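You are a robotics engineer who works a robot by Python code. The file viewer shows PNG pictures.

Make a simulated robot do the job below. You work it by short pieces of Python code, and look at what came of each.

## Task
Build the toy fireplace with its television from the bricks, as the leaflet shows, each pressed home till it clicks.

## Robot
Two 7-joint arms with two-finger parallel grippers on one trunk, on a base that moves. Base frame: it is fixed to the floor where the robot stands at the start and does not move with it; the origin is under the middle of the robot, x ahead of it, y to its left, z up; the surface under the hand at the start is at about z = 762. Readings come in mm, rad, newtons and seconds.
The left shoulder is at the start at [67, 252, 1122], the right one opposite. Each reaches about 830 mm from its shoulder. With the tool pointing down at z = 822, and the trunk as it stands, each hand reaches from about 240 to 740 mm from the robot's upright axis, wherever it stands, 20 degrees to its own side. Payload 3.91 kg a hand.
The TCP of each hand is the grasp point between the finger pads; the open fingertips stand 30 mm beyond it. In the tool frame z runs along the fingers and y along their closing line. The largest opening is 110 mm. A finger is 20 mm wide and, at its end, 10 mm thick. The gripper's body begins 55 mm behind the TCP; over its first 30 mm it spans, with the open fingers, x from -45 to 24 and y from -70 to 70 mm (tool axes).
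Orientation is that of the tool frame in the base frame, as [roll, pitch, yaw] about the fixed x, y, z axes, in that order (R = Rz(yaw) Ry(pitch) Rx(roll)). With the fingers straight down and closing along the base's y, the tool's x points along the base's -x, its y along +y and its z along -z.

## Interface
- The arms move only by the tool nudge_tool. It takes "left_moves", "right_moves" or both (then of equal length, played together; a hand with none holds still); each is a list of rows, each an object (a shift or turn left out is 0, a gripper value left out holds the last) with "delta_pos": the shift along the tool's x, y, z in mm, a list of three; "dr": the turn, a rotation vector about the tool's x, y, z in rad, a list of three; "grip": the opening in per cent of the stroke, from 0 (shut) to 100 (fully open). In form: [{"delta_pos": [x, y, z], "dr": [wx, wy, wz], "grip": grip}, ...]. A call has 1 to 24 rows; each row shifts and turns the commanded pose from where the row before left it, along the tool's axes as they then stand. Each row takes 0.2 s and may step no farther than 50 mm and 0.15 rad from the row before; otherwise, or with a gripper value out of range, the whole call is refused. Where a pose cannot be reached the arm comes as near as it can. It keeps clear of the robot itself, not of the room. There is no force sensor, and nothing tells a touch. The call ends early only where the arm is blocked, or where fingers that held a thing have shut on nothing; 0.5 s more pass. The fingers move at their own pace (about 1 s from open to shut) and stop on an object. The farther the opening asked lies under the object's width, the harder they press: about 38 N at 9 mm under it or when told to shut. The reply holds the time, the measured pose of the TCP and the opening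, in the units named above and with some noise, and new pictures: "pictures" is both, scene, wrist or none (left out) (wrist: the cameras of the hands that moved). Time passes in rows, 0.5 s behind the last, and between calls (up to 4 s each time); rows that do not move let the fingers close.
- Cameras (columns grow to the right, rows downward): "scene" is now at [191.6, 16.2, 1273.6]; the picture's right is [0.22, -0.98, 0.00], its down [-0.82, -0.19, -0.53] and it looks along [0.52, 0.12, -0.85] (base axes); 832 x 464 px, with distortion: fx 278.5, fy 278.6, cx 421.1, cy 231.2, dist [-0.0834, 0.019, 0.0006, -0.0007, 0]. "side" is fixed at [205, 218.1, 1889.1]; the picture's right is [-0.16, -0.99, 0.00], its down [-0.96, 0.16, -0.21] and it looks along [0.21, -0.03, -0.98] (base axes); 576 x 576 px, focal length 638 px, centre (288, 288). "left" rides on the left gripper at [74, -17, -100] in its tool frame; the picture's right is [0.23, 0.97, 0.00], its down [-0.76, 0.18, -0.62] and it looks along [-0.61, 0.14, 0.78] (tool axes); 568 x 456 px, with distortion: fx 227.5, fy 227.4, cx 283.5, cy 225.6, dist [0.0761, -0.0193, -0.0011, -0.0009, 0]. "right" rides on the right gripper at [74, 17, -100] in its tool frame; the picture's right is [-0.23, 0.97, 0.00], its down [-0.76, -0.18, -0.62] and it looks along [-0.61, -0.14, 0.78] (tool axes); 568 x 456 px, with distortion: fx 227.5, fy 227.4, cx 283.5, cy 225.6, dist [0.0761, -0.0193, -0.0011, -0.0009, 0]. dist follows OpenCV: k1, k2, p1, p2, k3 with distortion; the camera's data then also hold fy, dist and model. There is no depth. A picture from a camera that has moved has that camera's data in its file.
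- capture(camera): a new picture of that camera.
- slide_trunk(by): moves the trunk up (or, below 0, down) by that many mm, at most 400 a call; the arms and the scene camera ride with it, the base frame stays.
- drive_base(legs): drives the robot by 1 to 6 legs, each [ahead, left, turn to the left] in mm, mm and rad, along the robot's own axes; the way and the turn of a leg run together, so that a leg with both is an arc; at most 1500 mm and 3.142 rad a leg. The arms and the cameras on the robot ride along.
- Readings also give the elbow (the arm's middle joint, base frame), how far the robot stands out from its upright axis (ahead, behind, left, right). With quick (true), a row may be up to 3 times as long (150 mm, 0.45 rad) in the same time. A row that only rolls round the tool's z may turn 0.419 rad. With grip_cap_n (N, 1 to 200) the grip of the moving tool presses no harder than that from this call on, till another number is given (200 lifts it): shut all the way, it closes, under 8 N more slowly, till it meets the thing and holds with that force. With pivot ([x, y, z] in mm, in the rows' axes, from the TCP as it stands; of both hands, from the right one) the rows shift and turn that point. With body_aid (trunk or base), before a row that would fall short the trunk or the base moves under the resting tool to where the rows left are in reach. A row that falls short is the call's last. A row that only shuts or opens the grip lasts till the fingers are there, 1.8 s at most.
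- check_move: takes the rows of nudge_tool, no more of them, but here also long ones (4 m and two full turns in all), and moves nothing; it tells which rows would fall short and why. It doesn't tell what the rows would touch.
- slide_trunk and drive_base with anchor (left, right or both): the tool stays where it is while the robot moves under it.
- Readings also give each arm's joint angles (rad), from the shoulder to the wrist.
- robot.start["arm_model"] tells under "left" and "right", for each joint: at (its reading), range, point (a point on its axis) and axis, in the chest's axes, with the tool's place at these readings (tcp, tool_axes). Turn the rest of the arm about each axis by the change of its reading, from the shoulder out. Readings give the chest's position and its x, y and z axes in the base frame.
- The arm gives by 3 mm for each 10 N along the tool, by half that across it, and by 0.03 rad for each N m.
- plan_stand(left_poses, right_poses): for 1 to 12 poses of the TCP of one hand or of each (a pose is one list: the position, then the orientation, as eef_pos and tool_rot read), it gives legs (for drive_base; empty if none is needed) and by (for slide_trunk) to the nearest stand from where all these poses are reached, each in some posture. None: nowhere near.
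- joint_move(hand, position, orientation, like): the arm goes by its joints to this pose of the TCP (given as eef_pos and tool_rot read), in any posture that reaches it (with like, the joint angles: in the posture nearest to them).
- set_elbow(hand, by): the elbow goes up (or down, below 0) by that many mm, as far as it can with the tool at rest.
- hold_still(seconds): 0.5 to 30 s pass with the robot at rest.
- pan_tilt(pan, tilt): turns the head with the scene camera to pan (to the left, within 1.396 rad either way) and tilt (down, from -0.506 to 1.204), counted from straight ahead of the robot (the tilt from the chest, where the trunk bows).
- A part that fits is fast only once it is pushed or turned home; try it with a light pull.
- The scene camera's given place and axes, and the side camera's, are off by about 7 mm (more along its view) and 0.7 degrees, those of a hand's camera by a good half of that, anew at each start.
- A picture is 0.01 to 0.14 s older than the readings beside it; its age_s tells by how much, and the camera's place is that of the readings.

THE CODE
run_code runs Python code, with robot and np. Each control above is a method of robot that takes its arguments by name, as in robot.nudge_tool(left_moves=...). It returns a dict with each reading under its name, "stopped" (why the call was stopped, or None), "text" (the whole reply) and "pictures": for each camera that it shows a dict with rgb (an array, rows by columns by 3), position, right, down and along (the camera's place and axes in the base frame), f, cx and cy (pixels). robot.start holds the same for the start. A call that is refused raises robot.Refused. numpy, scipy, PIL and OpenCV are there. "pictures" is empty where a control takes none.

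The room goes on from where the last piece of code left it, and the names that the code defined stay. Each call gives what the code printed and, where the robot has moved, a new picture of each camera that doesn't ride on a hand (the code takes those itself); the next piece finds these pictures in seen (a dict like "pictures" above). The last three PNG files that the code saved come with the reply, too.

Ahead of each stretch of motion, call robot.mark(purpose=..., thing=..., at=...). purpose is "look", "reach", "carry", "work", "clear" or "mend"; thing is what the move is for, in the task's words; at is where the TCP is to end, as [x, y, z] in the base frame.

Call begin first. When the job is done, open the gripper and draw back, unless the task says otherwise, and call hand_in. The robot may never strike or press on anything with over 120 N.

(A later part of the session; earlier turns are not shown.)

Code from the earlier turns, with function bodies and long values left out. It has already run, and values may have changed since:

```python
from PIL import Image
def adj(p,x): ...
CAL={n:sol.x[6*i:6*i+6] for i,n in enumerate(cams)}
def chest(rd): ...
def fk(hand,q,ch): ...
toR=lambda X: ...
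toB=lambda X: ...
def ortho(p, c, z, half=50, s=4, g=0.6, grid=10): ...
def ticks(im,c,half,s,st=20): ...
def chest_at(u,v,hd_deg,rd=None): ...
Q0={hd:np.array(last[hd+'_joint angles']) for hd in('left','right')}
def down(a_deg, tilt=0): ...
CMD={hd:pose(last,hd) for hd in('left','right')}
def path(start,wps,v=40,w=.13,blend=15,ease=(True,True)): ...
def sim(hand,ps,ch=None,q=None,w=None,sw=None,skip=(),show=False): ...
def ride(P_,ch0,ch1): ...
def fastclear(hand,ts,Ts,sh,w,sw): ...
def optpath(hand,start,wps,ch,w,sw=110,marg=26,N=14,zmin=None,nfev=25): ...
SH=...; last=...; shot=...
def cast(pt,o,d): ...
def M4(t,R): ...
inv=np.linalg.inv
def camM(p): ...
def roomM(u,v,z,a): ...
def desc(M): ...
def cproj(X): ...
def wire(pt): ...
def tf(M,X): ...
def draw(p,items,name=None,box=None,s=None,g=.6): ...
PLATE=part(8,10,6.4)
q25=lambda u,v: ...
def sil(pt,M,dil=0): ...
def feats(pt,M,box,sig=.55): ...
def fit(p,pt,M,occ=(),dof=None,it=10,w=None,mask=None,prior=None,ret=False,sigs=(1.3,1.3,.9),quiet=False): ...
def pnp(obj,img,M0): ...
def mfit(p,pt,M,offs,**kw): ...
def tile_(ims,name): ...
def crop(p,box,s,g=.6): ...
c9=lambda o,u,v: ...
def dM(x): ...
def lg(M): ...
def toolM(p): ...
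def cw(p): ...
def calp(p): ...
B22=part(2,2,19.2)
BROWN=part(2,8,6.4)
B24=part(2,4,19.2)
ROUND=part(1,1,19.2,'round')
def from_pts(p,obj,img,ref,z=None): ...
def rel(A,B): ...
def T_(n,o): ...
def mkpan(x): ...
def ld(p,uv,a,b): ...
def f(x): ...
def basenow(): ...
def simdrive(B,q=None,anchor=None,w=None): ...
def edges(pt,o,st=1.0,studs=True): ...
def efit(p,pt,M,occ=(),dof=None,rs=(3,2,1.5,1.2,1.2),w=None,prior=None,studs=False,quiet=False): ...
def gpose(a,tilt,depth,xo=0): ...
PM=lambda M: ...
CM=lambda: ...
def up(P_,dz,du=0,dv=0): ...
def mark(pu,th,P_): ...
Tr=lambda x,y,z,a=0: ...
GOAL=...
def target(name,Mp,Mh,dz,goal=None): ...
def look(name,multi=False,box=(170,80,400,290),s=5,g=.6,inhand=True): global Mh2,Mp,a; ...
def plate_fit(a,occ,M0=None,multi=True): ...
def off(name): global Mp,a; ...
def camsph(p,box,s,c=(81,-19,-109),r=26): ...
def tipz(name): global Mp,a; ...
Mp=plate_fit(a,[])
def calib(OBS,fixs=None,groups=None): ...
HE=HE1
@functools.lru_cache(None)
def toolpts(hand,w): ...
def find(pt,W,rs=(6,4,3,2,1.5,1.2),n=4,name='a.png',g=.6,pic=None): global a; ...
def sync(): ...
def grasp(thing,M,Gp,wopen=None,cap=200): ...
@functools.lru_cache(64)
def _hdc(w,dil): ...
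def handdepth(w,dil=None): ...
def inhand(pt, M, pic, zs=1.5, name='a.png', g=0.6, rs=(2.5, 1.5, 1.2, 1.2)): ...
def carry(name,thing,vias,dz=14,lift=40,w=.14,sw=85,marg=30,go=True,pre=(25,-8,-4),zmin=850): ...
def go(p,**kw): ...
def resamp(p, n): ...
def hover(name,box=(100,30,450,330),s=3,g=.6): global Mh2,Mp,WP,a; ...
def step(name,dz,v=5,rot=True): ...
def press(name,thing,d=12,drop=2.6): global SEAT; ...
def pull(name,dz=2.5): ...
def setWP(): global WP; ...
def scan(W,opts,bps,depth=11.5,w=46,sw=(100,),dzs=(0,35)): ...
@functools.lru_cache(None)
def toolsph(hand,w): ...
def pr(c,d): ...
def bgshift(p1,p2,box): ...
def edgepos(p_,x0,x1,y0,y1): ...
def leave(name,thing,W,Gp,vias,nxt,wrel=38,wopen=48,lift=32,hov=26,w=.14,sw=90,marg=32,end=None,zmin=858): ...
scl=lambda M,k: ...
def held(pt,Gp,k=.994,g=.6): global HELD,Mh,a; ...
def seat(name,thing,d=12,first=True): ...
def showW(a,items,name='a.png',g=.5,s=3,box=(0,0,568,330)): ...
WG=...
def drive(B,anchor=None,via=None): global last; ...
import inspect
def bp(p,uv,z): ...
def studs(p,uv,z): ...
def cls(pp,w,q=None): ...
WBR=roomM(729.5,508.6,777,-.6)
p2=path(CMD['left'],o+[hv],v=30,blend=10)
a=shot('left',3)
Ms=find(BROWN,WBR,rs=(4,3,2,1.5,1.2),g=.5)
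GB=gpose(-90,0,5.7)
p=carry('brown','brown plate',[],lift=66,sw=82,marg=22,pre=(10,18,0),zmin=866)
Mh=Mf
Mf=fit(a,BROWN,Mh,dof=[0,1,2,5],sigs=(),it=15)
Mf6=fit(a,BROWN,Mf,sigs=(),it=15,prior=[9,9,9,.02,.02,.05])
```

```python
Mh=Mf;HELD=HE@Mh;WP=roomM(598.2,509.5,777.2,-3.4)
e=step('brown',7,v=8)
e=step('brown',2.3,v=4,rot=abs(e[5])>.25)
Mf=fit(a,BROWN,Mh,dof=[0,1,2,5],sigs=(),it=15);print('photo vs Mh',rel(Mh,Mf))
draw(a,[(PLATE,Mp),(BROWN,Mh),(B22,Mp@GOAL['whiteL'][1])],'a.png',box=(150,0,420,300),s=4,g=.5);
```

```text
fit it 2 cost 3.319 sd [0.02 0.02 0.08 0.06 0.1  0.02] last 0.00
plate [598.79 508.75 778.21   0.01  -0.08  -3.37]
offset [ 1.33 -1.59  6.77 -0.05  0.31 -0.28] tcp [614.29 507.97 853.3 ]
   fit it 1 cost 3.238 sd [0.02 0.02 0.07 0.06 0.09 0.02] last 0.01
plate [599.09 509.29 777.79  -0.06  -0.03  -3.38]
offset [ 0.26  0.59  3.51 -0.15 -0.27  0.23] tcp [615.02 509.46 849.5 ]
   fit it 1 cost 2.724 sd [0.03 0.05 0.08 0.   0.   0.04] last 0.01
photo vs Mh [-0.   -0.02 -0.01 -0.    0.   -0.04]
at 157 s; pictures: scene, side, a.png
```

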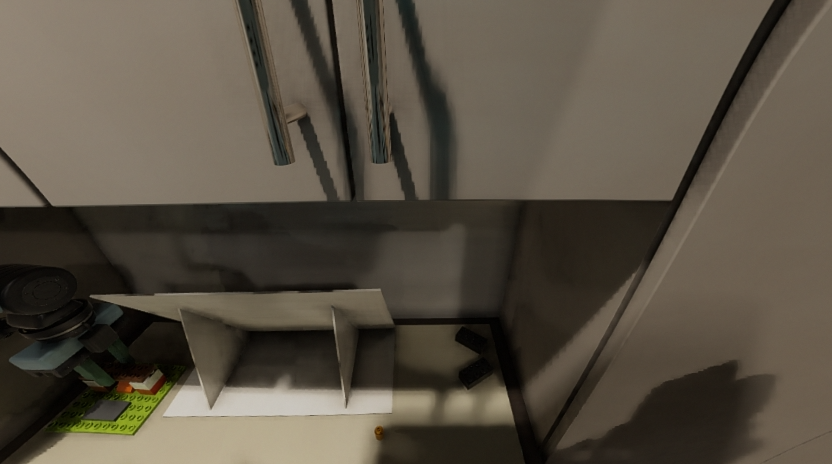

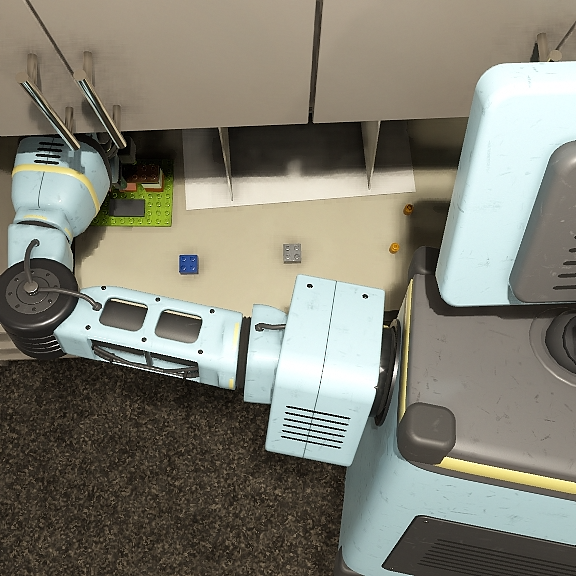

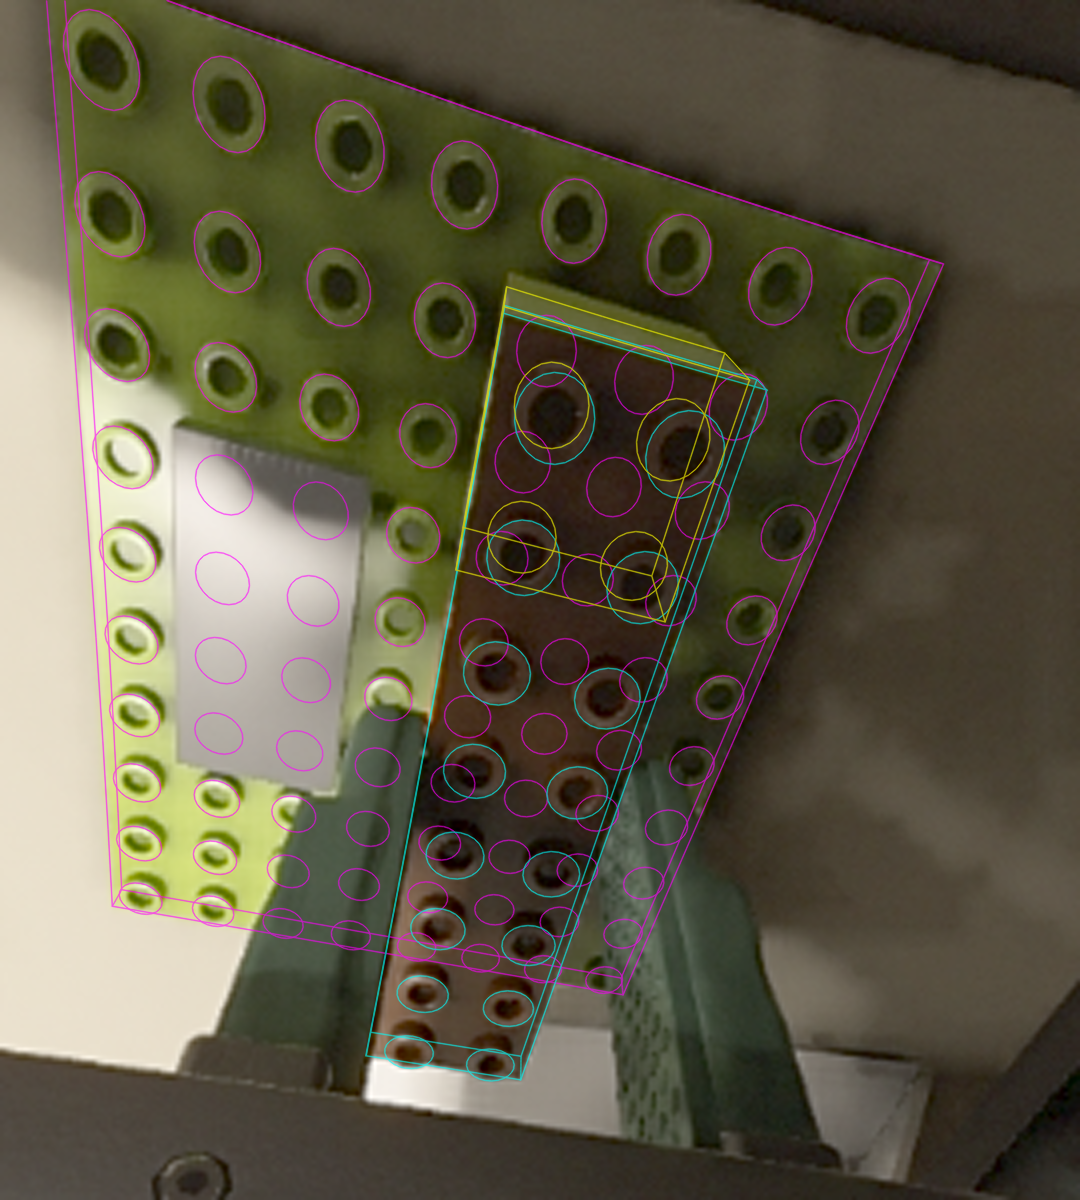

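```python
def brownnow():
    Mf=fit(a,BROWN,Mh,dof=[0,1,2,5],it=15);Mf6=fit(a,BROWN,Mf,sigs=(),it=15,prior=[9,9,9,.03,.02,.05]);print('in hand',rel(Mh,Mf),rel(Mh,Mf6),'\n vs goal',rel(Mp@GOAL['brown'][1],Mf),rel(Mp@GOAL['brown'][1],Mf6))
    draw(a,[(PLATE,Mp),(BROWN,Mp@GOAL['brown'][1])],'a.png',box=(150,0,420,300),s=4,g=.5);return Mf
e=press('brown','brown plate',16);Mf=brownnow()
```

```text
efit n 278 med 0.20 sd [0.07 0.07 0.37 0.   0.   0.09] per edge [ 0.48  0.1  -0.2  -0.1  -0.1  -0.1   0.01  0.1 ]
in hand [ 0.09  0.   -0.3  -0.    0.   -0.14]
   efit n 1061 med 0.20 sd [0.04 0.05 0.1  0.   0.   0.05] per edge [ 0.2   0.1  -0.3  -0.1   0.1  -0.2   0.2   0.3  -0.1  -0.4  -0.15 -0.4 ]
in hand [ 0.02  0.04  0.11  0.    0.   -0.1 ]
   fit it 2 cost 3.283 sd [0.02 0.02 0.06 0.06 0.09 0.02] last 0.00
plate [599.55 509.94 777.74   0.11  -0.02  -3.23]
offset [ 0.1  -0.2  -0.6  -0.05 -0.54 -0.01] [ 0.13 -0.15 -0.49 -0.05 -0.54 -0.1 ]
   fit it 8 cost 2.715 sd [0.03 0.04 0.07 0.   0.   0.04] last 0.00
   fit it 8 cost 2.702 sd [0.03 0.04 0.09 0.09 0.27 0.04] last 0.01
in hand [ 0.04 -0.08  0.01 -0.    0.   -0.1 ] [ 0.01 -0.04  0.04 -0.1   0.22 -0.05] 
 vs goal [ 0.14 -0.27 -0.59 -0.05 -0.54 -0.1 ] [ 0.11 -0.23 -0.56 -0.15 -0.32 -0.06]
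at 158 s; pictures: scene, side, a.png
```

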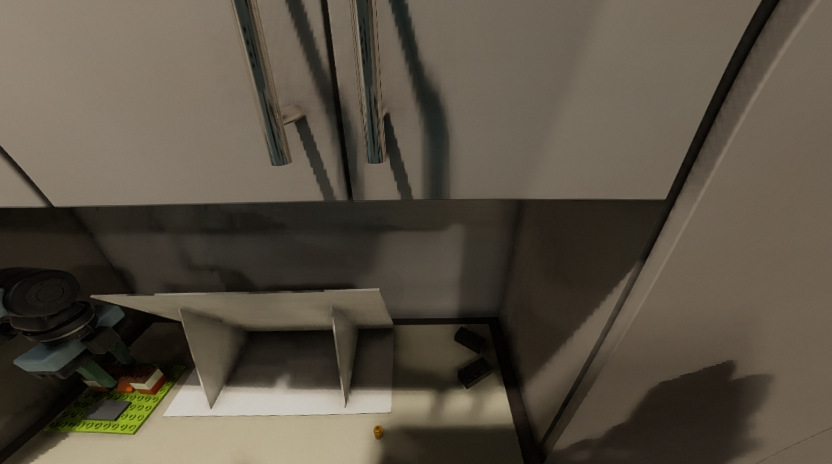

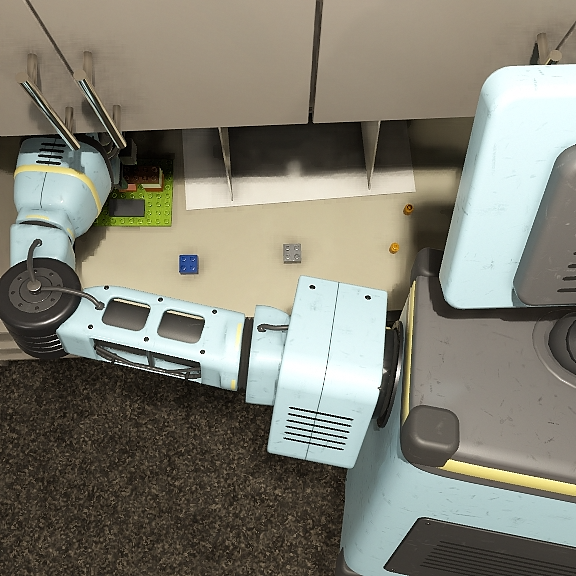

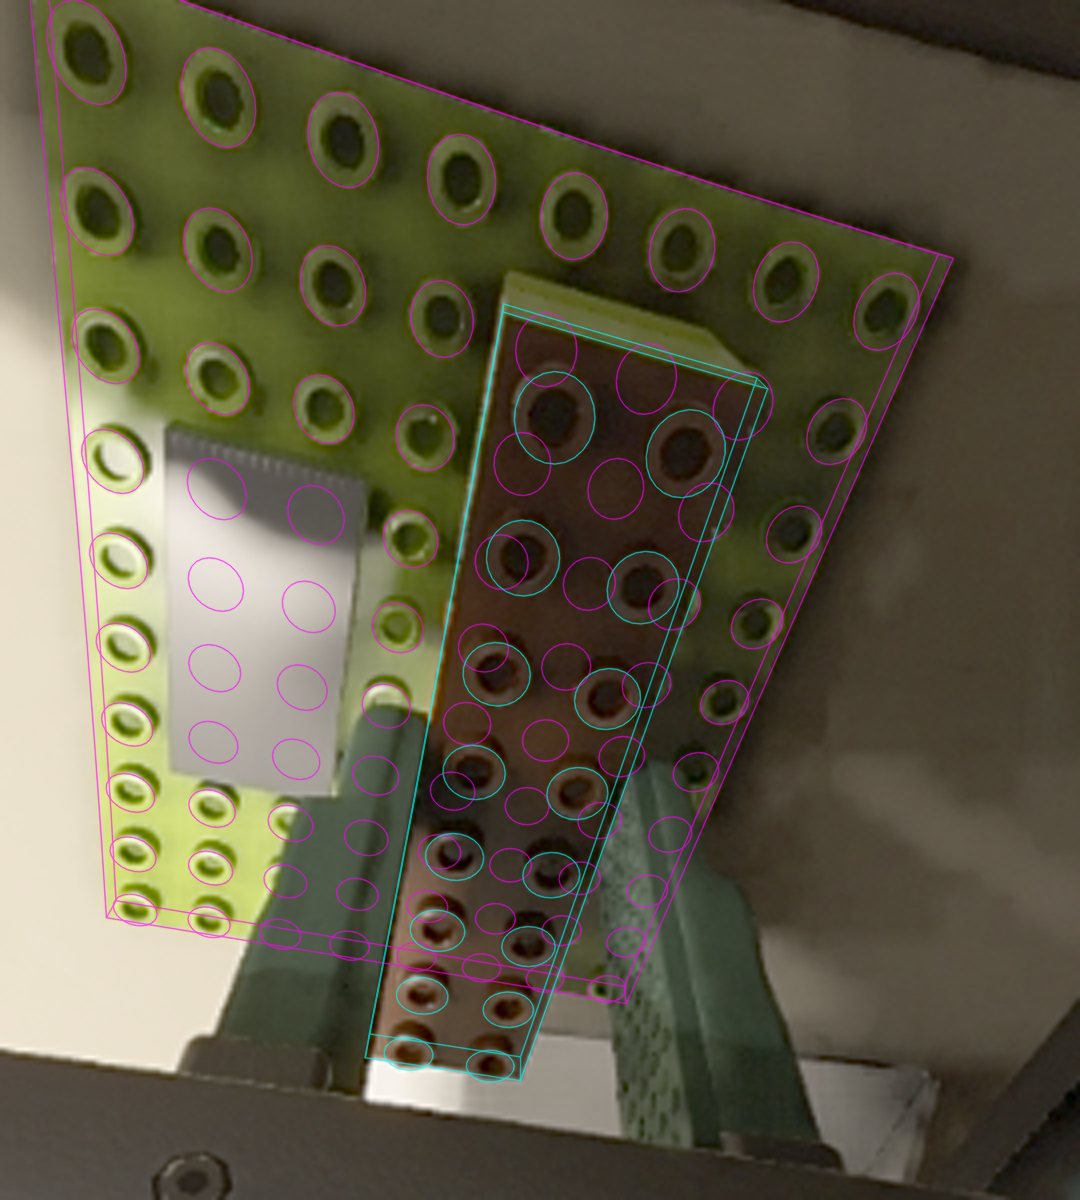

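```python
e=pull('brown',3);Mf=brownnow()
```

```text
efit n 278 med 0.20 sd [0.07 0.07 0.37 0.   0.   0.09] per edge [ 0.38  0.09 -0.3  -0.1  -0.1  -0.11  0.    0.1 ]
in hand [ 0.09  0.01 -0.22 -0.    0.   -0.14]
   efit n 1061 med 0.20 sd [0.04 0.05 0.1  0.   0.   0.05] per edge [ 0.1   0.   -0.3  -0.1   0.09 -0.2   0.19  0.2  -0.1  -0.4  -0.2  -0.4 ]
in hand [ 0.04  0.02  0.09  0.    0.   -0.11]
   fit it 2 cost 3.263 sd [0.02 0.02 0.06 0.06 0.09 0.02] last 0.01
plate [598.88 511.27 780.46   0.05   0.15  -3.07]
offset [ 0.14 -0.22 -0.61 -0.02 -0.46 -0.02] [ 0.18 -0.2  -0.51 -0.02 -0.46 -0.13]
   fit it 14 cost 2.745 sd [0.03 0.02 0.06 0.   0.   0.04] last 0.02
   fit it 7 cost 2.710 sd [0.03 0.04 0.09 0.09 0.28 0.04] last 0.00
in hand [ 0.11 -0.46 -0.44 -0.    0.   -0.04] [ 0.12 -0.68 -0.89 -0.53  0.29 -0.01] 
 vs goal [ 0.25 -0.68 -1.05 -0.02 -0.46 -0.06] [ 0.27 -0.9  -1.5  -0.56 -0.17 -0.03]
at 159 s; pictures: scene, side, a.png
```

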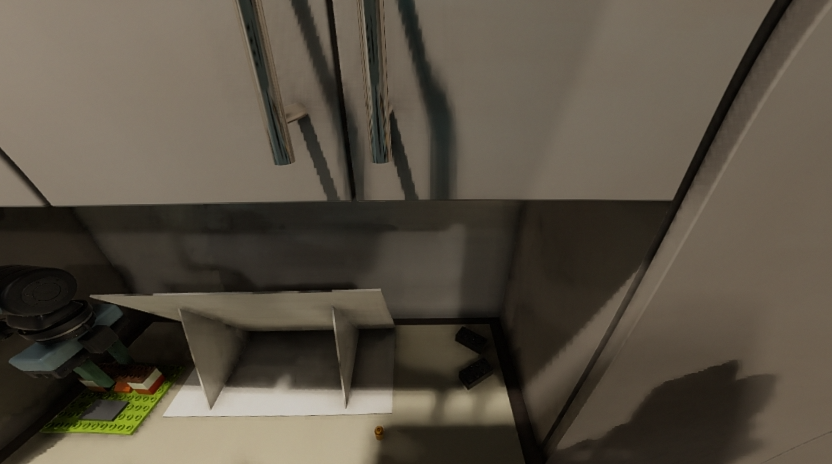

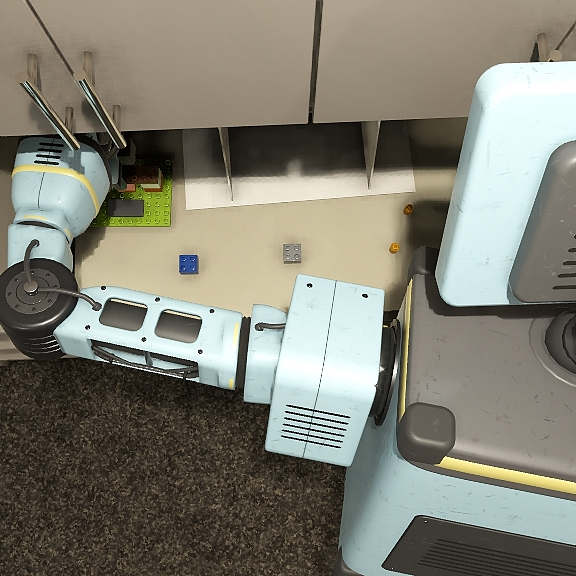

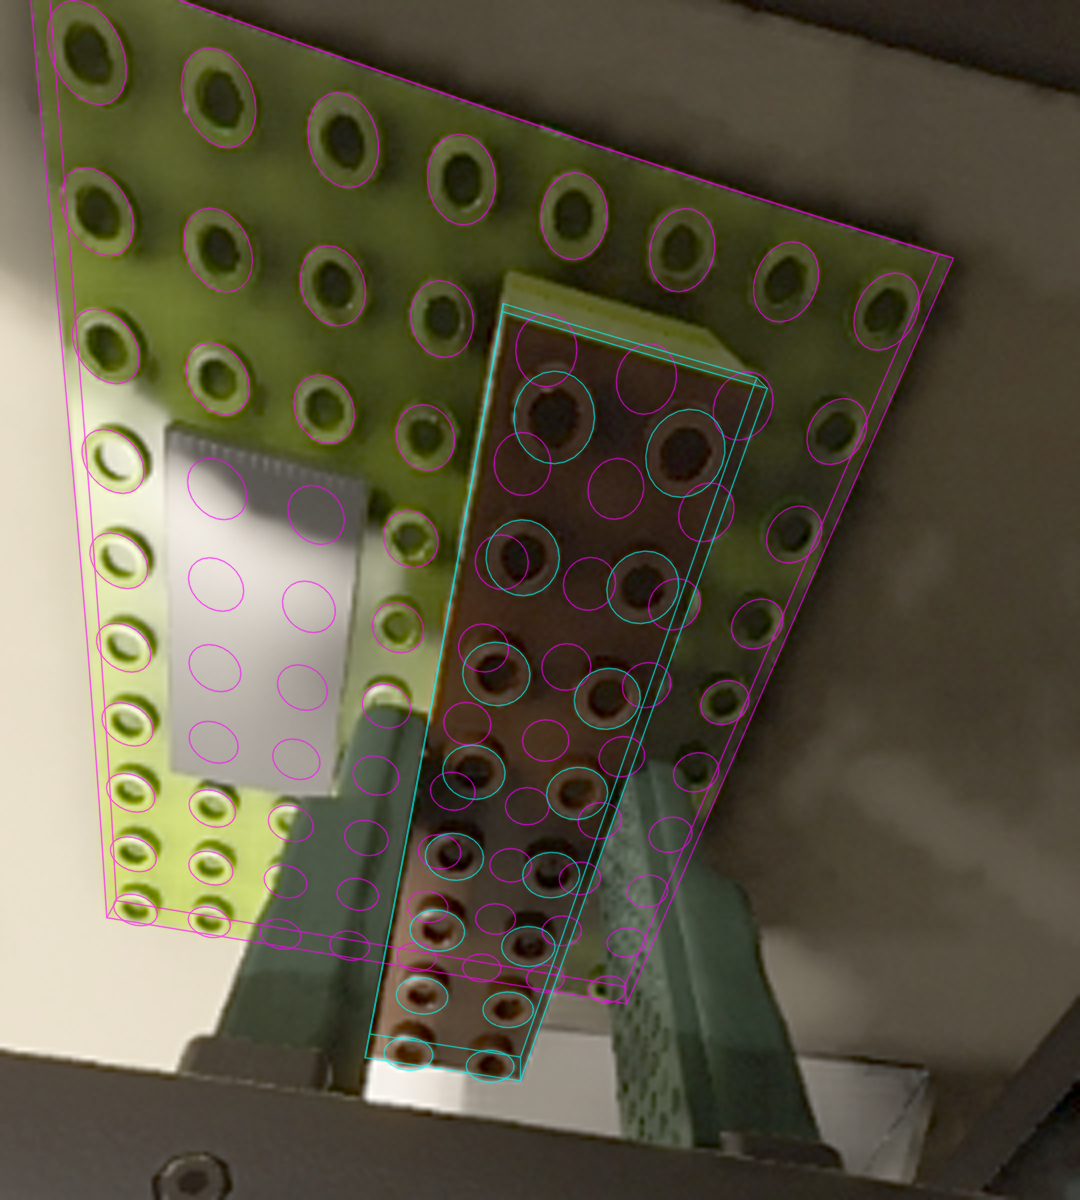

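```python
WP=roomM(598.6,510.8,777.2,-3.1)
sd=adj(seen['side'],CAL['side'])
Image.fromarray(np.hstack([ticks(ortho(sd,c,790,half=60,s=4).copy(),c,60,4) for c in[(495,20),(463,219)]])).save('a.png')
B=[tuple(basenow()),(80,-140,-15)]
WY1=roomM(463,36,789.8,0);WY2=roomM(531,4,789.8,0)
def tab(W,as_,tls,bp,depth=9,w=26,sw=80,dzs=(0,30)):
    print('     ',*['%8d'%x for x in as_])
    sh=fk('left',Q0['left'],chest_at(*bp))[2][1]
    for tl in tls:
        o_=[]
        for a_ in as_:
            M=W@gpose(a_,tl,depth);ts=M[:3,3]+np.array([[0,0,z] for z in dzs]);Ts=np.array([M[:3,:3]]*len(dzs));r_=fastclear('left',ts,Ts,sh,w,sw);o_.append('%4d/%3d'%(r_[0].min(),r_[1][0]))
        print('%5d'%tl,*o_)
AS=[-90,-60,-45,-30,-15,0,15,30,45,60,90]
for n,W in(('Y1',WY1),('Y2',WY2),('yR',WP@GOAL['yR'][1]),('yL',WP@GOAL['yL'][1]),('G',WG),('grey',WP@GOAL['grey'][1])):
    print(n);tab(W,AS,(0,10,15,20,25),B[0],sw=75)
```

```text
Y1
           -90      -60      -45      -30      -15        0       15       30       45       60       90
    0   19/299   19/299   19/299   19/299   19/299   19/299   19/299   19/299   19/299   19/299   19/299
   10   23/282   24/270   24/267   24/267   24/270   23/275   23/281   22/289   22/298   21/307   21/322
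   15   26/276   28/258   27/254   23/254   21/257   20/265   20/275   20/287   21/300   22/313   23/336
   20   31/273   33/248   24/242   17/242   14/247   13/257   14/271   16/287   17/304   18/321   19/350
   25   37/271   35/240   21/233   10/232    6/239    7/252    9/269   11/289   13/310   14/330   15/365
Y2
           -90      -60      -45      -30      -15        0       15       30       45       60       90
    0    2/368    2/368    2/368    2/368    2/368    2/368    2/368    2/368    2/368    2/368    2/368
   10    4/351   17/338   20/335   21/334   21/336   21/341   21/347   20/355   17/364   12/374    1/390
   15    6/345   24/325   24/320   24/319   24/322   24/329   23/339   23/352   22/365   16/378    0/403
   20    9/340   28/313   28/307   24/305   21/310   20/319   19/333   19/349   19/367   18/385    0/416
   25   12/337   32/304   26/295   19/294   16/299   14/311   14/328   14/349   15/371   14/392    0/430
yR
           -90      -60      -45      -30      -15        0       15       30       45       60       90
    0   -4/447   -4/447   -4/447   -4/447   -4/447   -4/447   -4/447   -5/447   -4/447   -4/447  -18/447
   10   19/471   21/454   19/444   18/435   16/426   11/419    6/414    0/411   -6/411  -13/413  -25/425
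   15   27/484   31/459   29/445   27/431   24/418   22/406   16/398    6/394   -4/393  -15/397  -33/416
   20   35/497   39/465   37/447   35/428   32/410   28/395   23/384   13/378    1/377  -11/383  -37/408
   25   34/511   39/472   46/449   43/426   39/404   35/385   29/371   22/363   11/363   -6/369  -33/402
yL
           -90      -60      -45      -30      -15        0       15       30       45       60       90
    0  -28/523  -10/523    4/523   12/523   12/523   12/523   12/523   12/523   12/523   12/523   12/523
   10  -49/551  -30/536  -14/527   -7/517    1/508   10/499   17/493   24/488   33/486   36/487   37/496
   15  -59/566  -38/544  -27/530  -16/515   -3/502    9/489   19/479   28/472   38/469   43/470   28/484
   20  -68/581  -49/552  -39/534  -25/515   -9/496    9/480   21/466   32/456   44/452   46/454   20/473
   25  -77/596  -64/561  -51/539  -34/515  -14/492    8/471   22/454   35/442   47/437   40/439   10/463
G
           -90      -60      -45      -30      -15        0       15       30       45       60       90
    0   74/252   74/252   74/252   74/252   74/252   74/252   74/252   74/252   74/252   74/252   74/252
   10   57/260   56/243   56/235   58/229   61/224   67/222   74/222   71/225   61/230   53/236   45/253
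   15   56/267   57/242   57/231   55/221   56/214   64/210   76/210   68/214   54/222   45/232   37/256
   20   59/276   67/244   67/228   62/215   56/205   61/200   78/201   67/206   51/217   42/230   34/262
   25   65/286   84/247   85/229   77/212   62/200   59/193   81/194   69/201   53/214   45/231   37/270
grey
           -90      -60      -45      -30      -15        0       15       30       45       60       90
    0   28/489   45/489   47/489   47/489   47/489   45/489   45/489   47/489   38/489   19/489    3/489
   10    6/515   26/499   38/489   43/480   49/471   50/463   41/457   32/453   23/452   16/454  -18/465
   15   -2/529   17/505   28/491   36/477   45/463   55/451   44/442   31/437   17/435    4/438  -14/454
   20  -11/543    5/512   15/494   29/475   41/457   54/441   50/428   35/421   18/419    0/422  -26/445
   25  -21/557   -9/520    3/497   20/474   37/452   53/432   54/416   41/406   25/403    4/408  -38/436
at 159 s; pictures: a.png
```

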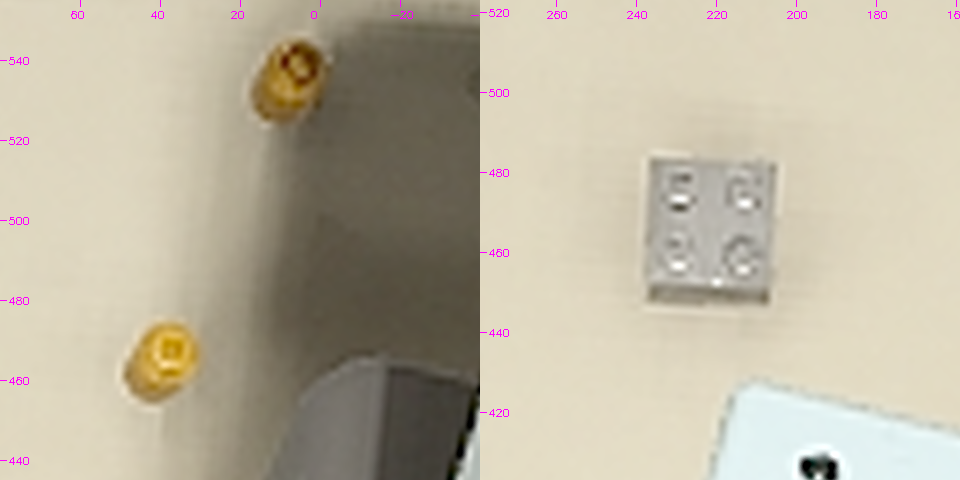

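```python
WB2=roomM(717.3,-180.7,789.8,-37);WB1=roomM(639,-178,789.8,29)
for i in(59,74):
    s=SH[i]
    try:
        M=efit(s,B24,inv(cw(s))@WB1,dof=[0,1,5],rs=(4,3,2,1.5,1.2));print(desc(cw(s)@M));draw(s,[(B24,M)],'a.png' if i==59 else 'b.png',g=.4)
    except Exception as ex:print(ex)
bps=[(50,-140,-15),(50,-180,-15),(50,-220,-15),(50,-260,-15),(50,-300,-15),(50,-350,-15),(50,-400,-15),(46,-480,-15),(46,-520,-15)]
print(bps)
for sw in(75,100,120):
    print('B1 sw',sw);scan(WB1,[(-90,0),(-90,10),(-90,20),(-90,30),(-90,40),(0,0),(0,10)],bps,depth=11,w=46,sw=(sw,))
    print('B2');scan(WB2,[(0,0),(0,10),(0,20),(0,30),(0,40),(90,0),(90,10)],bps,depth=11,w=76,sw=(sw,))
print('TV1');scan(WP@GOAL['black1'][1],[(-90,0),(-90,5),(-90,10),(90,0),(90,10),(90,20),(0,0),(0,20),(0,30)],bps,depth=11,w=46,sw=(75,))
print('yL');scan(WP@GOAL['yL'][1],[(45,15),(45,20)],bps,depth=9,w=26,sw=(75,))
print('G');scan(WG,[(0,10),(0,20)],bps,depth=9,w=46,sw=(75,))
print('Y2');scan(WY2,[(-45,15),(0,15),(30,15),(45,15)],bps,depth=9,w=26,sw=(85,))
```

```text
efit n 43 med 0.09 sd [0.13 0.1  0.   0.   0.   0.42] per edge [-0. -0.]
[ 638.6  -178.    789.8     0.      0.     29.78]
   efit n 259 med 0.30 sd [0.08 0.28 0.   0.   0.   0.19] per edge [-0.2   0.21 -0.1  -0.   -0.45  0.1  -0.9   0.6  -0.2 ]
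[ 641.48 -176.3   789.8     0.      0.     30.29]
[(50, -140, -15), (50, -180, -15), (50, -220, -15), (50, -260, -15), (50, -300, -15), (50, -350, -15), (50, -400, -15), (46, -480, -15), (46, -520, -15)]
B1 sw 75
 -90   0    0/544    1/525    5/510    9/496   14/486   23/478   27/475   24/484   23/492
 -90  10  -18/514  -15/497  -11/483   -5/472    2/464   11/459   21/459   39/474   45/485
 -90  20  -21/488  -18/473  -14/461   -9/452   -2/446    6/445   17/448   35/469   41/483
 -90  30  -13/467   -9/454   -4/444    1/438    8/435   17/436   20/443   22/469   23/485
 -90  40    0/454    4/442   10/434   15/430   16/430   19/434   22/444   28/475   31/492
   0   0    0/544    1/525    5/510    7/496    7/486    7/478    7/475    7/484    7/492
   0  10   -3/527   -3/507   -3/489   -3/473   -3/461   -3/450   -3/445   -3/452   -3/459
B2
   0   0    1/612    0/596    2/582    5/570   10/561   20/554   21/551   20/559   19/566
   0  10  -21/577  -19/562  -15/548  -10/537   -3/530    5/524   15/523   31/535   31/543
   0  20  -35/545  -33/530  -29/518  -24/508  -17/502   -7/498    5/499   24/515   31/525
   0  30  -36/518  -33/504  -29/492  -24/484  -18/479   -9/477    0/480   19/499   29/512
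   0  40  -26/498  -23/484  -19/474  -14/467   -8/463    0/463   10/468   28/491   31/505
  90   0  -15/612  -15/596  -15/582  -15/570  -15/561  -15/554  -15/551  -15/559  -15/566
  90  10  -32/608  -32/589  -32/573  -32/559  -32/547  -32/537  -32/531  -32/535  -32/540
B1 sw 100
 -90   0   -3/544    0/525    2/510    7/496   13/486   23/478   26/475   24/484   23/492
 -90  10  -17/514  -13/497   -8/483   -1/472    4/464   13/459   24/459   43/474   45/485
 -90  20  -19/488  -15/473  -10/461   -4/452    2/446   12/445   23/448   42/469   41/483
 -90  30   -3/467    1/454    6/444   13/438   19/435   21/436   20/443   21/469   22/485
 -90  40   15/454   15/442   15/434   15/430   16/430   18/434   21/444   25/475   27/492
   0   0   -3/544    0/525    2/510    7/496    7/486    7/478    7/475    7/484    7/492
   0  10   -3/527   -3/507   -3/489   -3/473   -3/461   -3/450   -3/445   -3/452   -3/459
B2
   0   0   -4/612   -6/596   -5/582   -1/570    4/561   14/554   21/551   19/559   19/566
   0  10  -24/577  -23/562  -19/548  -12/537   -5/530    3/524   14/523   31/535   31/543
   0  20  -37/545  -34/530  -29/518  -22/508  -15/502   -3/498    6/499   25/515   31/525
   0  30  -29/518  -26/504  -22/492  -16/484  -10/479   -1/477    8/480   26/499   31/512
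   0  40   -8/498   -4/484    0/474    4/467   10/463   18/463   27/468   30/491   31/505
  90   0  -15/612  -15/596  -15/582  -15/570  -15/561  -15/554  -15/551  -15/559  -15/566
  90  10  -32/608  -32/589  -32/573  -32/559  -32/547  -32/537  -32/531  -32/535  -32/540
B1 sw 120
 -90   0    7/544   10/525   15/510   20/496   27/486   26/478   25/475   23/484   22/492
 -90  10   -3/514    1/497    5/483   10/472   16/464   25/459   35/459   45/474   45/485
 -90  20   -5/488    0/473    4/461   10/452   17/446   26/445   35/448   41/469   41/483
 -90  30   13/467   18/454   22/444   21/438   21/435   21/436   20/443   21/469   22/485
 -90  40   15/454   15/442   16/434   16/430   17/430   19/434   21/444   25/475   27/492
   0   0    7/544    7/525    7/510    7/496    7/486    7/478    7/475    7/484    7/492
   0  10   -3/527   -3/507   -3/489   -3/473   -3/461   -3/450   -3/445   -3/452   -3/459
B2
   0   0    0/612    0/596    3/582    9/570   16/561   21/554   20/551   19/559   18/566
   0  10  -13/577   -8/562   -5/548    0/537    6/530   15/524   26/523   31/535   31/543
   0  20  -20/545  -16/530  -10/518   -4/508    1/502    9/498   18/499   31/515   31/525
   0  30  -14/518  -10/504   -5/492    0/484    6/479   15/477   24/480   31/499   31/512
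   0  40    8/498   12/484   17/474   23/467   29/463   30/463   30/468   30/491   31/505
  90   0  -15/612  -15/596  -15/582  -15/570  -15/561  -15/554  -15/551  -15/559  -15/566
  90  10  -32/608  -32/589  -32/573  -32/559  -32/547  -32/537  -32/531  -32/535  -32/540
TV1
 -90   0   28/608   22/636    7/666    5/697    3/728    1/769    1/810    1/881    2/916
 -90   5   17/622   17/651   15/681   11/712    8/744    5/785    3/827    1/898    0/933
 -90  10    6/636    6/665    6/696    6/727    6/760    6/801    6/843    2/914    1/949
  90   0    2/608    2/636    2/666    2/697    2/728    1/769    1/810    1/881    2/916
  90  10  -13/581  -13/609  -13/637  -13/667  -13/698  -13/738  -13/778  -13/848  -13/882
  90  20  -19/558  -19/584  -19/611  -19/640  -19/670  -19/709  -19/749  -19/817  -19/851
   0   0   41/608   22/636    7/666    5/697    3/728    1/769    1/810    1/881    2/916
   0  20   56/562   56/593   56/625   53/658   51/692   50/734   50/778   50/851   51/887
   0  30   65/545   67/577   67/610   67/644   67/678   67/722   67/766   67/841   67/877
yL
  45  15   38/593   38/623   36/654   34/687   32/720   29/762   27/805   26/877   26/913
  45  20   44/576   44/606   44/638   39/670   38/703   36/746   35/789   36/862   36/897
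G
   0  10  115/306  115/325  115/348  115/374  115/402  115/440  115/480  115/549  115/584
   0  20  116/283  116/303  116/328  116/355  116/385  116/424  116/466  116/536  116/572
Y2
 -45  15   36/340   36/337   36/339   36/345   36/356   36/376   36/400   36/451   36/478
   0  15   49/332   49/325   49/322   49/324   49/331   49/346   49/367   49/414   49/440
  30  15   58/347   58/336   58/330   58/329   58/332   58/343   58/361   58/403   58/427
  45  15   60/358   60/347   60/340   60/337   60/339   60/348   60/364   60/404   60/427
at 159 s; pictures: a.png, b.png
```

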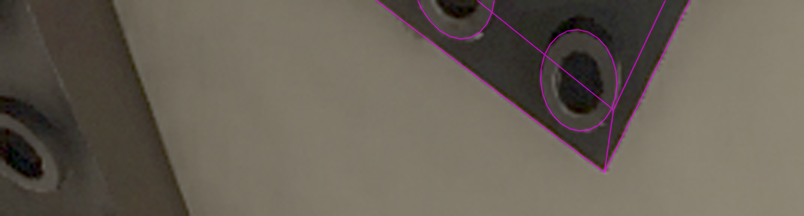

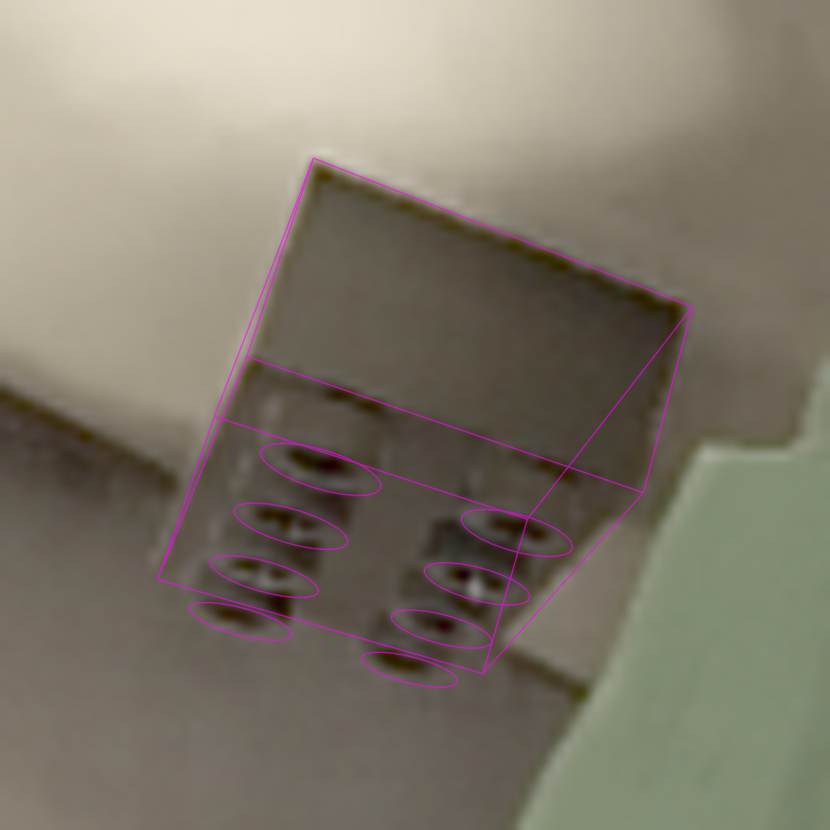

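```python
WB1=roomM(640,-177.2,789.8,30)
WY1=roomM(464,36,789.8,0);WY2=roomM(534,4.5,789.8,0)
B3=(54,-130,-14.5)
GY1=gpose(15,15,9.5)
endp=(toB([550,492,884]),down(-58,6))
do,q=leave('brown','brown plate',WY1,GY1,[],'first yellow candle',wrel=39,wopen=39,lift=30,sw=70,marg=28,zmin=874,end=endp)
pp=inspect.getclosurevars(do).nonlocals['p'];cls(pp,39)
q2=simdrive(B3,q,w=39);ch2=chest_at(*B3);e2=ride(endp,chest(last),ch2);print(toR(e2[0]))
hv=up(PM(WY1@GY1),26);o=optpath('left',e2,[up(hv,20,0,8)],ch2,30,sw=75,marg=35,N=8,zmin=852);p2=path(e2,o+[hv],v=45,blend=10)
q3=sim('left',p2+[PM(WY1@GY1)],ch=ch2,q=q2,w=30,show=True)
```

```text
n 8 worst (26.8, 'left', 'cam', 0) bad [] q [ 1.49  1.93 -1.35  1.86  1.76 -1.15 -0.87] sw 70
[[612. 607. 596. 584. 572. 561. 553. 550.]
 [511. 509. 505. 501. 498. 495. 493. 492.]
 [861. 876. 878. 880. 881. 883. 884. 884.]]
[(27, 'left', 'cam'), (29, 'left', 'cam'), (34, 'left', 'cam'), (39, 'left', 'cam'), (45, 'left', 'cam'), (52, 'left', 'cam'), (57, 'left', 'cam'), (59, 'left', 'cam')]
drive (53.387709243677946, 'panel', 'motor', np.float64(0.47)) (86.20576366903794, 'right', 'wrist', np.float64(0.0)) bad 0
[491.86 388.03 884.  ]
0 True [ 1.49  1.92 -1.34  1.9   1.73 -1.14 -0.77] 70 (69.53953583118891, 'panel', 'body')
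1 True [ 1.47  1.9  -1.32  1.97  1.67 -1.13 -0.56] 71 (69.52399148993624, 'panel', 'body')
2 True [ 1.46  1.85 -1.29  2.04  1.59 -1.14 -0.29] 73 (66.51667581179649, 'panel', 'wrist')
3 True [ 1.45  1.79 -1.27  2.11  1.5  -1.17 -0.02] 75 (61.16917892976399, 'panel', 'wrist')
4 True [ 1.45  1.71 -1.25  2.17  1.42 -1.21  0.24] 78 (57.026905469734714, 'panel', 'wrist')
5 True [ 1.45  1.62 -1.23  2.21  1.35 -1.28  0.5 ] 81 (54.75499454358467, 'panel', 'wrist')
6 True [ 1.46  1.52 -1.22  2.25  1.28 -1.35  0.75] 84 (55.2885097925833, 'panel', 'wrist')
7 True [ 1.46  1.43 -1.22  2.29  1.22 -1.42  0.99] 87 (60.038280672412995, 'panel', 'wrist')
8 True [ 1.46  1.33 -1.23  2.33  1.16 -1.49  1.23] 91 (71.16587677587458, 'panel', 'wrist')
9 True [ 1.46  1.24 -1.24  2.39  1.08 -1.57  1.48] 94 (91.75169597517726, 'panel', 'wrist')
10 True [ 1.44  1.16 -1.25  2.49  1.   -1.66  1.73] 97 (112.62426947401559, 'strut', 'tip')
11 True [ 1.42  1.09 -1.28  2.51  0.92 -1.7   1.85] 99 (119.4831167763088, 'strut', 'tip')
12 True [ 1.4   1.07 -1.3   2.49  0.88 -1.7   1.86] 99 (116.78865166729724, 'strut', 'tip')
13 True [ 1.35  1.06 -1.34  2.45  0.8  -1.65  1.85] 98 (94.19485743237385, 'table', 'body')
n 14 worst (54.8, 'panel', 'wrist', 5) bad [] q [ 1.35  1.06 -1.34  2.45  0.8  -1.65  1.85] sw 98
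at 159 s; pictures: none, as the robot has not moved
```

```python
GY1=gpose(40,11,10)
B3=(48,-128,-14.5)
do,q=leave('brown','brown plate',WY1,GY1,[],'first yellow candle',wrel=39,wopen=39,lift=30,sw=70,marg=28,zmin=874,end=endp)
do();drive(B3)
hv=up(PM(WY1@GY1),26);o=optpath('left',CMD['left'],[up(hv,20,0,8)],chest(last),30,sw=75,marg=35,N=8,zmin=852);p2=path(CMD['left'],o+[hv],v=45,w=.14,blend=10)
q3=sim('left',p2+[PM(WY1@GY1)],w=30,show=True)
```

```text
n 8 worst (26.8, 'left', 'cam', 0) bad [] q [ 1.49  1.93 -1.35  1.86  1.76 -1.15 -0.87] sw 70
[[612. 607. 596. 584. 572. 561. 553. 550.]
 [511. 509. 505. 501. 498. 495. 493. 492.]
 [861. 876. 878. 880. 881. 883. 884. 884.]]
t 161.9 stop None room [551.7  492.07 884.4 ] err [1.7  0.07 0.4 ] [ 0.32  0.38 -0.05] w 38.6 
 q [1.496, 1.927, -1.347, 1.857, 1.752, -1.161, -0.867] sw 70 (60.069908655224026, 'left', 'cam') base [113.2, -43.8, -0.358] chest [159.3, -60.1, 1131.2]
t 163.9 stop None room [487.12 387.25 883.8 ] err [-1.72 -1.91 -0.39] [0.17 0.54 0.01] w 38.6 
 q [1.496, 1.929, -1.349, 1.859, 1.752, -1.161, -0.866] sw 70 (74.26592275779508, 'panel', 'body') base [36.9, -131.7, -0.367] chest [79.7, -150.3, 1130.7]
[  51.79 -126.59  -14.43]
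0 True [ 1.49  1.93 -1.35  1.9   1.73 -1.14 -0.77] 70 (75.55401580878826, 'panel', 'body')
1 True [ 1.48  1.93 -1.34  1.97  1.69 -1.12 -0.58] 70 (79.52141185438269, 'panel', 'body')
2 True [ 1.47  1.91 -1.32  2.06  1.63 -1.1  -0.32] 71 (84.86827339445163, 'panel', 'motor')
3 True [ 1.46  1.89 -1.3   2.14  1.55 -1.1  -0.06] 72 (87.64959421910511, 'panel', 'motor')
4 True [ 1.45  1.85 -1.29  2.21  1.47 -1.11  0.2 ] 73 (91.27197673404602, 'panel', 'motor')
5 True [ 1.45  1.8  -1.27  2.27  1.4  -1.15  0.47] 75 (94.30402513032072, 'panel', 'wrist')
6 True [ 1.45  1.73 -1.26  2.33  1.32 -1.2   0.73] 77 (96.60116240976998, 'panel', 'wrist')
7 True [ 1.45  1.65 -1.25  2.38  1.26 -1.28  0.99] 80 (99.0874349339202, 'panel', 'wrist')
8 True [ 1.46  1.56 -1.24  2.41  1.21 -1.36  1.24] 83 (101.89291012769544, 'panel', 'wrist')
9 True [ 1.46  1.46 -1.24  2.43  1.17 -1.45  1.48] 87 (105.08285700275405, 'panel', 'wrist')
10 True [ 1.47  1.35 -1.24  2.45  1.14 -1.55  1.71] 91 (108.624412081435, 'panel', 'wrist')
11 True [ 1.47  1.23 -1.24  2.45  1.11 -1.65  1.93] 94 (111.95431169313395, 'strut', 'tip')
12 True [ 1.48  1.11 -1.24  2.44  1.1  -1.74  2.15] 98 (113.90523542223383, 'strut', 'tip')
13 True [ 1.47  1.04 -1.26  2.42  1.07 -1.77  2.25] 100 (112.17337725594649, 'strut', 'tip')
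14 True [ 1.45  1.02 -1.28  2.4   1.03 -1.76  2.26] 100 (108.88052422161871, 'strut', 'tip')
15 True [ 1.4   1.01 -1.32  2.36  0.96 -1.71  2.24] 100 (96.6598032497011, 'table', 'body')
n 16 worst (75.6, 'panel', 'body', 0) bad [] q [ 1.4   1.01 -1.32  2.36  0.96 -1.71  2.24] sw 100
at 164 s; pictures: scene, side
```

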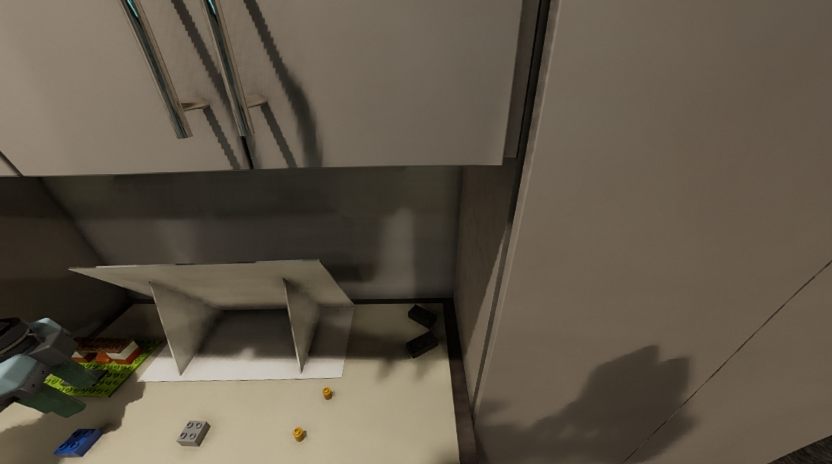

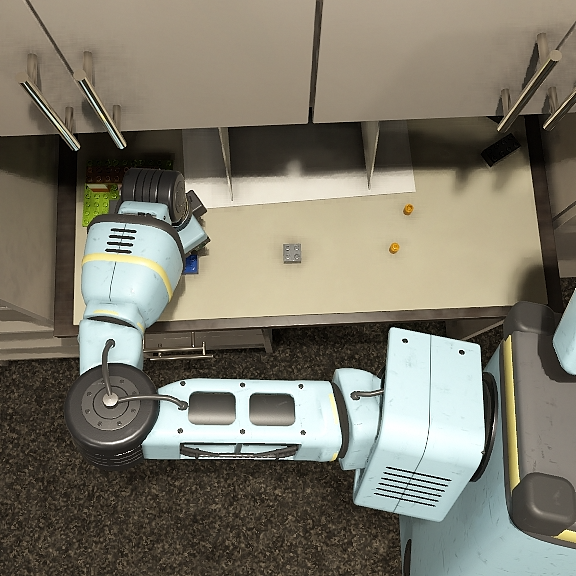

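```python
go(p2,grip={3:32});sync()
def findR(W,rs=(6,4,3,2,1.5,1.2),g=.6,pic=None,name='a.png'):
    global a
    a=pic or shot('left',4);M=inv(cw(a))@W
    M=efit(a,ROUND,M,dof=[0,1],rs=rs);print('fixed z',desc(cw(a)@M))
    M2=efit(a,ROUND,M,dof=[0,1,2],rs=(1.5,1.2,1.2));print('edge   ',desc(cw(a)@M2))
    M3=fit(a,ROUND,M2,dof=[0,1,2],sigs=(),it=15);print('photo  ',desc(cw(a)@M3))
    tile_([draw(a,[(ROUND,M),(ROUND,M3)],g=g),crop(a,(60,0,500,330),2,g)],name);return M,M2,M3
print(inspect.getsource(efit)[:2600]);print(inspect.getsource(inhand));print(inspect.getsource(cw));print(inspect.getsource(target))
Ms=findR(WY1)
```

```text
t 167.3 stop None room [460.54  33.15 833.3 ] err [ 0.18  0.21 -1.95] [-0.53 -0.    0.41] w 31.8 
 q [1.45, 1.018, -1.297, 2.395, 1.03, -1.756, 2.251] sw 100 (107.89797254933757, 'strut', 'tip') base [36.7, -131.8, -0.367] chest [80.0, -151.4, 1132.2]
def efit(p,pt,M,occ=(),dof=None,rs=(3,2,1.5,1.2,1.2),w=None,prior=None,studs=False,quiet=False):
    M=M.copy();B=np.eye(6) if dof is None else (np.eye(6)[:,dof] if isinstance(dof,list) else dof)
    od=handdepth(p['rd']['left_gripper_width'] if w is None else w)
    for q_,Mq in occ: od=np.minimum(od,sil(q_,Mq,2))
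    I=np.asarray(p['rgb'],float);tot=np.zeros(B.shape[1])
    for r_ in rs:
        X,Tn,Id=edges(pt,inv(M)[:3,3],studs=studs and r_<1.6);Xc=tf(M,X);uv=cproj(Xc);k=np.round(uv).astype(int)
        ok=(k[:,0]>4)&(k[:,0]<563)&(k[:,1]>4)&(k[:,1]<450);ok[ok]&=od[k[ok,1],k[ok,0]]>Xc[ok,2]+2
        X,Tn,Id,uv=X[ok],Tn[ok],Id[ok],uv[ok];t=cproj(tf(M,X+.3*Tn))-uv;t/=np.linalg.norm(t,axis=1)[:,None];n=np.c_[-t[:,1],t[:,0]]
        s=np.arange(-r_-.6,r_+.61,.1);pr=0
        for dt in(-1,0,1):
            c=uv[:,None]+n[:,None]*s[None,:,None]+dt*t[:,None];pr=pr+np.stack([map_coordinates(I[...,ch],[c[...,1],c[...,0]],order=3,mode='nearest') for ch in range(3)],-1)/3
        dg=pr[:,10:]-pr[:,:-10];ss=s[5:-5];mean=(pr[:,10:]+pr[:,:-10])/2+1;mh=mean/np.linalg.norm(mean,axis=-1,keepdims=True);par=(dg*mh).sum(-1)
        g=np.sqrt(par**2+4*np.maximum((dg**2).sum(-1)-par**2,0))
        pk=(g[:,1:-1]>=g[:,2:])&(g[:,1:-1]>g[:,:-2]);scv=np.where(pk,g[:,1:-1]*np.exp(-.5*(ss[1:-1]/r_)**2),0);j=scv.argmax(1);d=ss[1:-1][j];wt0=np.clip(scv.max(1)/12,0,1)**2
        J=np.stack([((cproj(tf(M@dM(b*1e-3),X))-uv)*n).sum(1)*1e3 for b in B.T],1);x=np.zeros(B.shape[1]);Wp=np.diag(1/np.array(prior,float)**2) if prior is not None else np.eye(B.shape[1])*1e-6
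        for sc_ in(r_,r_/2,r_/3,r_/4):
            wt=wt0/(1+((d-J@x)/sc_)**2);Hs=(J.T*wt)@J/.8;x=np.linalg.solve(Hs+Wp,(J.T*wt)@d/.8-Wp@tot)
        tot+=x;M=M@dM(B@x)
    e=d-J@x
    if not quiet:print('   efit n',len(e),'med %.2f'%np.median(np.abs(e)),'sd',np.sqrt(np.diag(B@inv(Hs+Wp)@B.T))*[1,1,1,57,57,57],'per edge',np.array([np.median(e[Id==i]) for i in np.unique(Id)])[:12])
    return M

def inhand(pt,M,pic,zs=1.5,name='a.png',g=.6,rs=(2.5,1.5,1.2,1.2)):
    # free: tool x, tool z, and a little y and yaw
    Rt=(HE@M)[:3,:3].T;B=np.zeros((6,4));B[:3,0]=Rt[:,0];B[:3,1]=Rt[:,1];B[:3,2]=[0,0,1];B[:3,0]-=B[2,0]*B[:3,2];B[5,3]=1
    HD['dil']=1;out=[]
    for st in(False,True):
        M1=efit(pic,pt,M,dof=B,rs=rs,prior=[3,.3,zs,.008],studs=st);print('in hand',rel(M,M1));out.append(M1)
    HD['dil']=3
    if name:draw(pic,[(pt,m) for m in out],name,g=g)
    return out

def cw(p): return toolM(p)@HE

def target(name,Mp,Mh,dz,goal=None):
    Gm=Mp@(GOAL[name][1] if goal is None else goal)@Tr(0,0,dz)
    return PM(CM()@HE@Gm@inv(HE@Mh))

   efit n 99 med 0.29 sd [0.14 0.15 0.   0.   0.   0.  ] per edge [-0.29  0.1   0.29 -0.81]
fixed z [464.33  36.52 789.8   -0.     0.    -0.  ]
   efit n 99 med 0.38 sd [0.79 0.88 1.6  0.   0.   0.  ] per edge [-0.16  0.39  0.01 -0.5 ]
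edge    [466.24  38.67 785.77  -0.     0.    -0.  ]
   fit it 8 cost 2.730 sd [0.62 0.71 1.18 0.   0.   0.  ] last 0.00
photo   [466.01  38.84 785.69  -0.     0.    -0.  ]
at 167 s; pictures: scene, side, a.png
```

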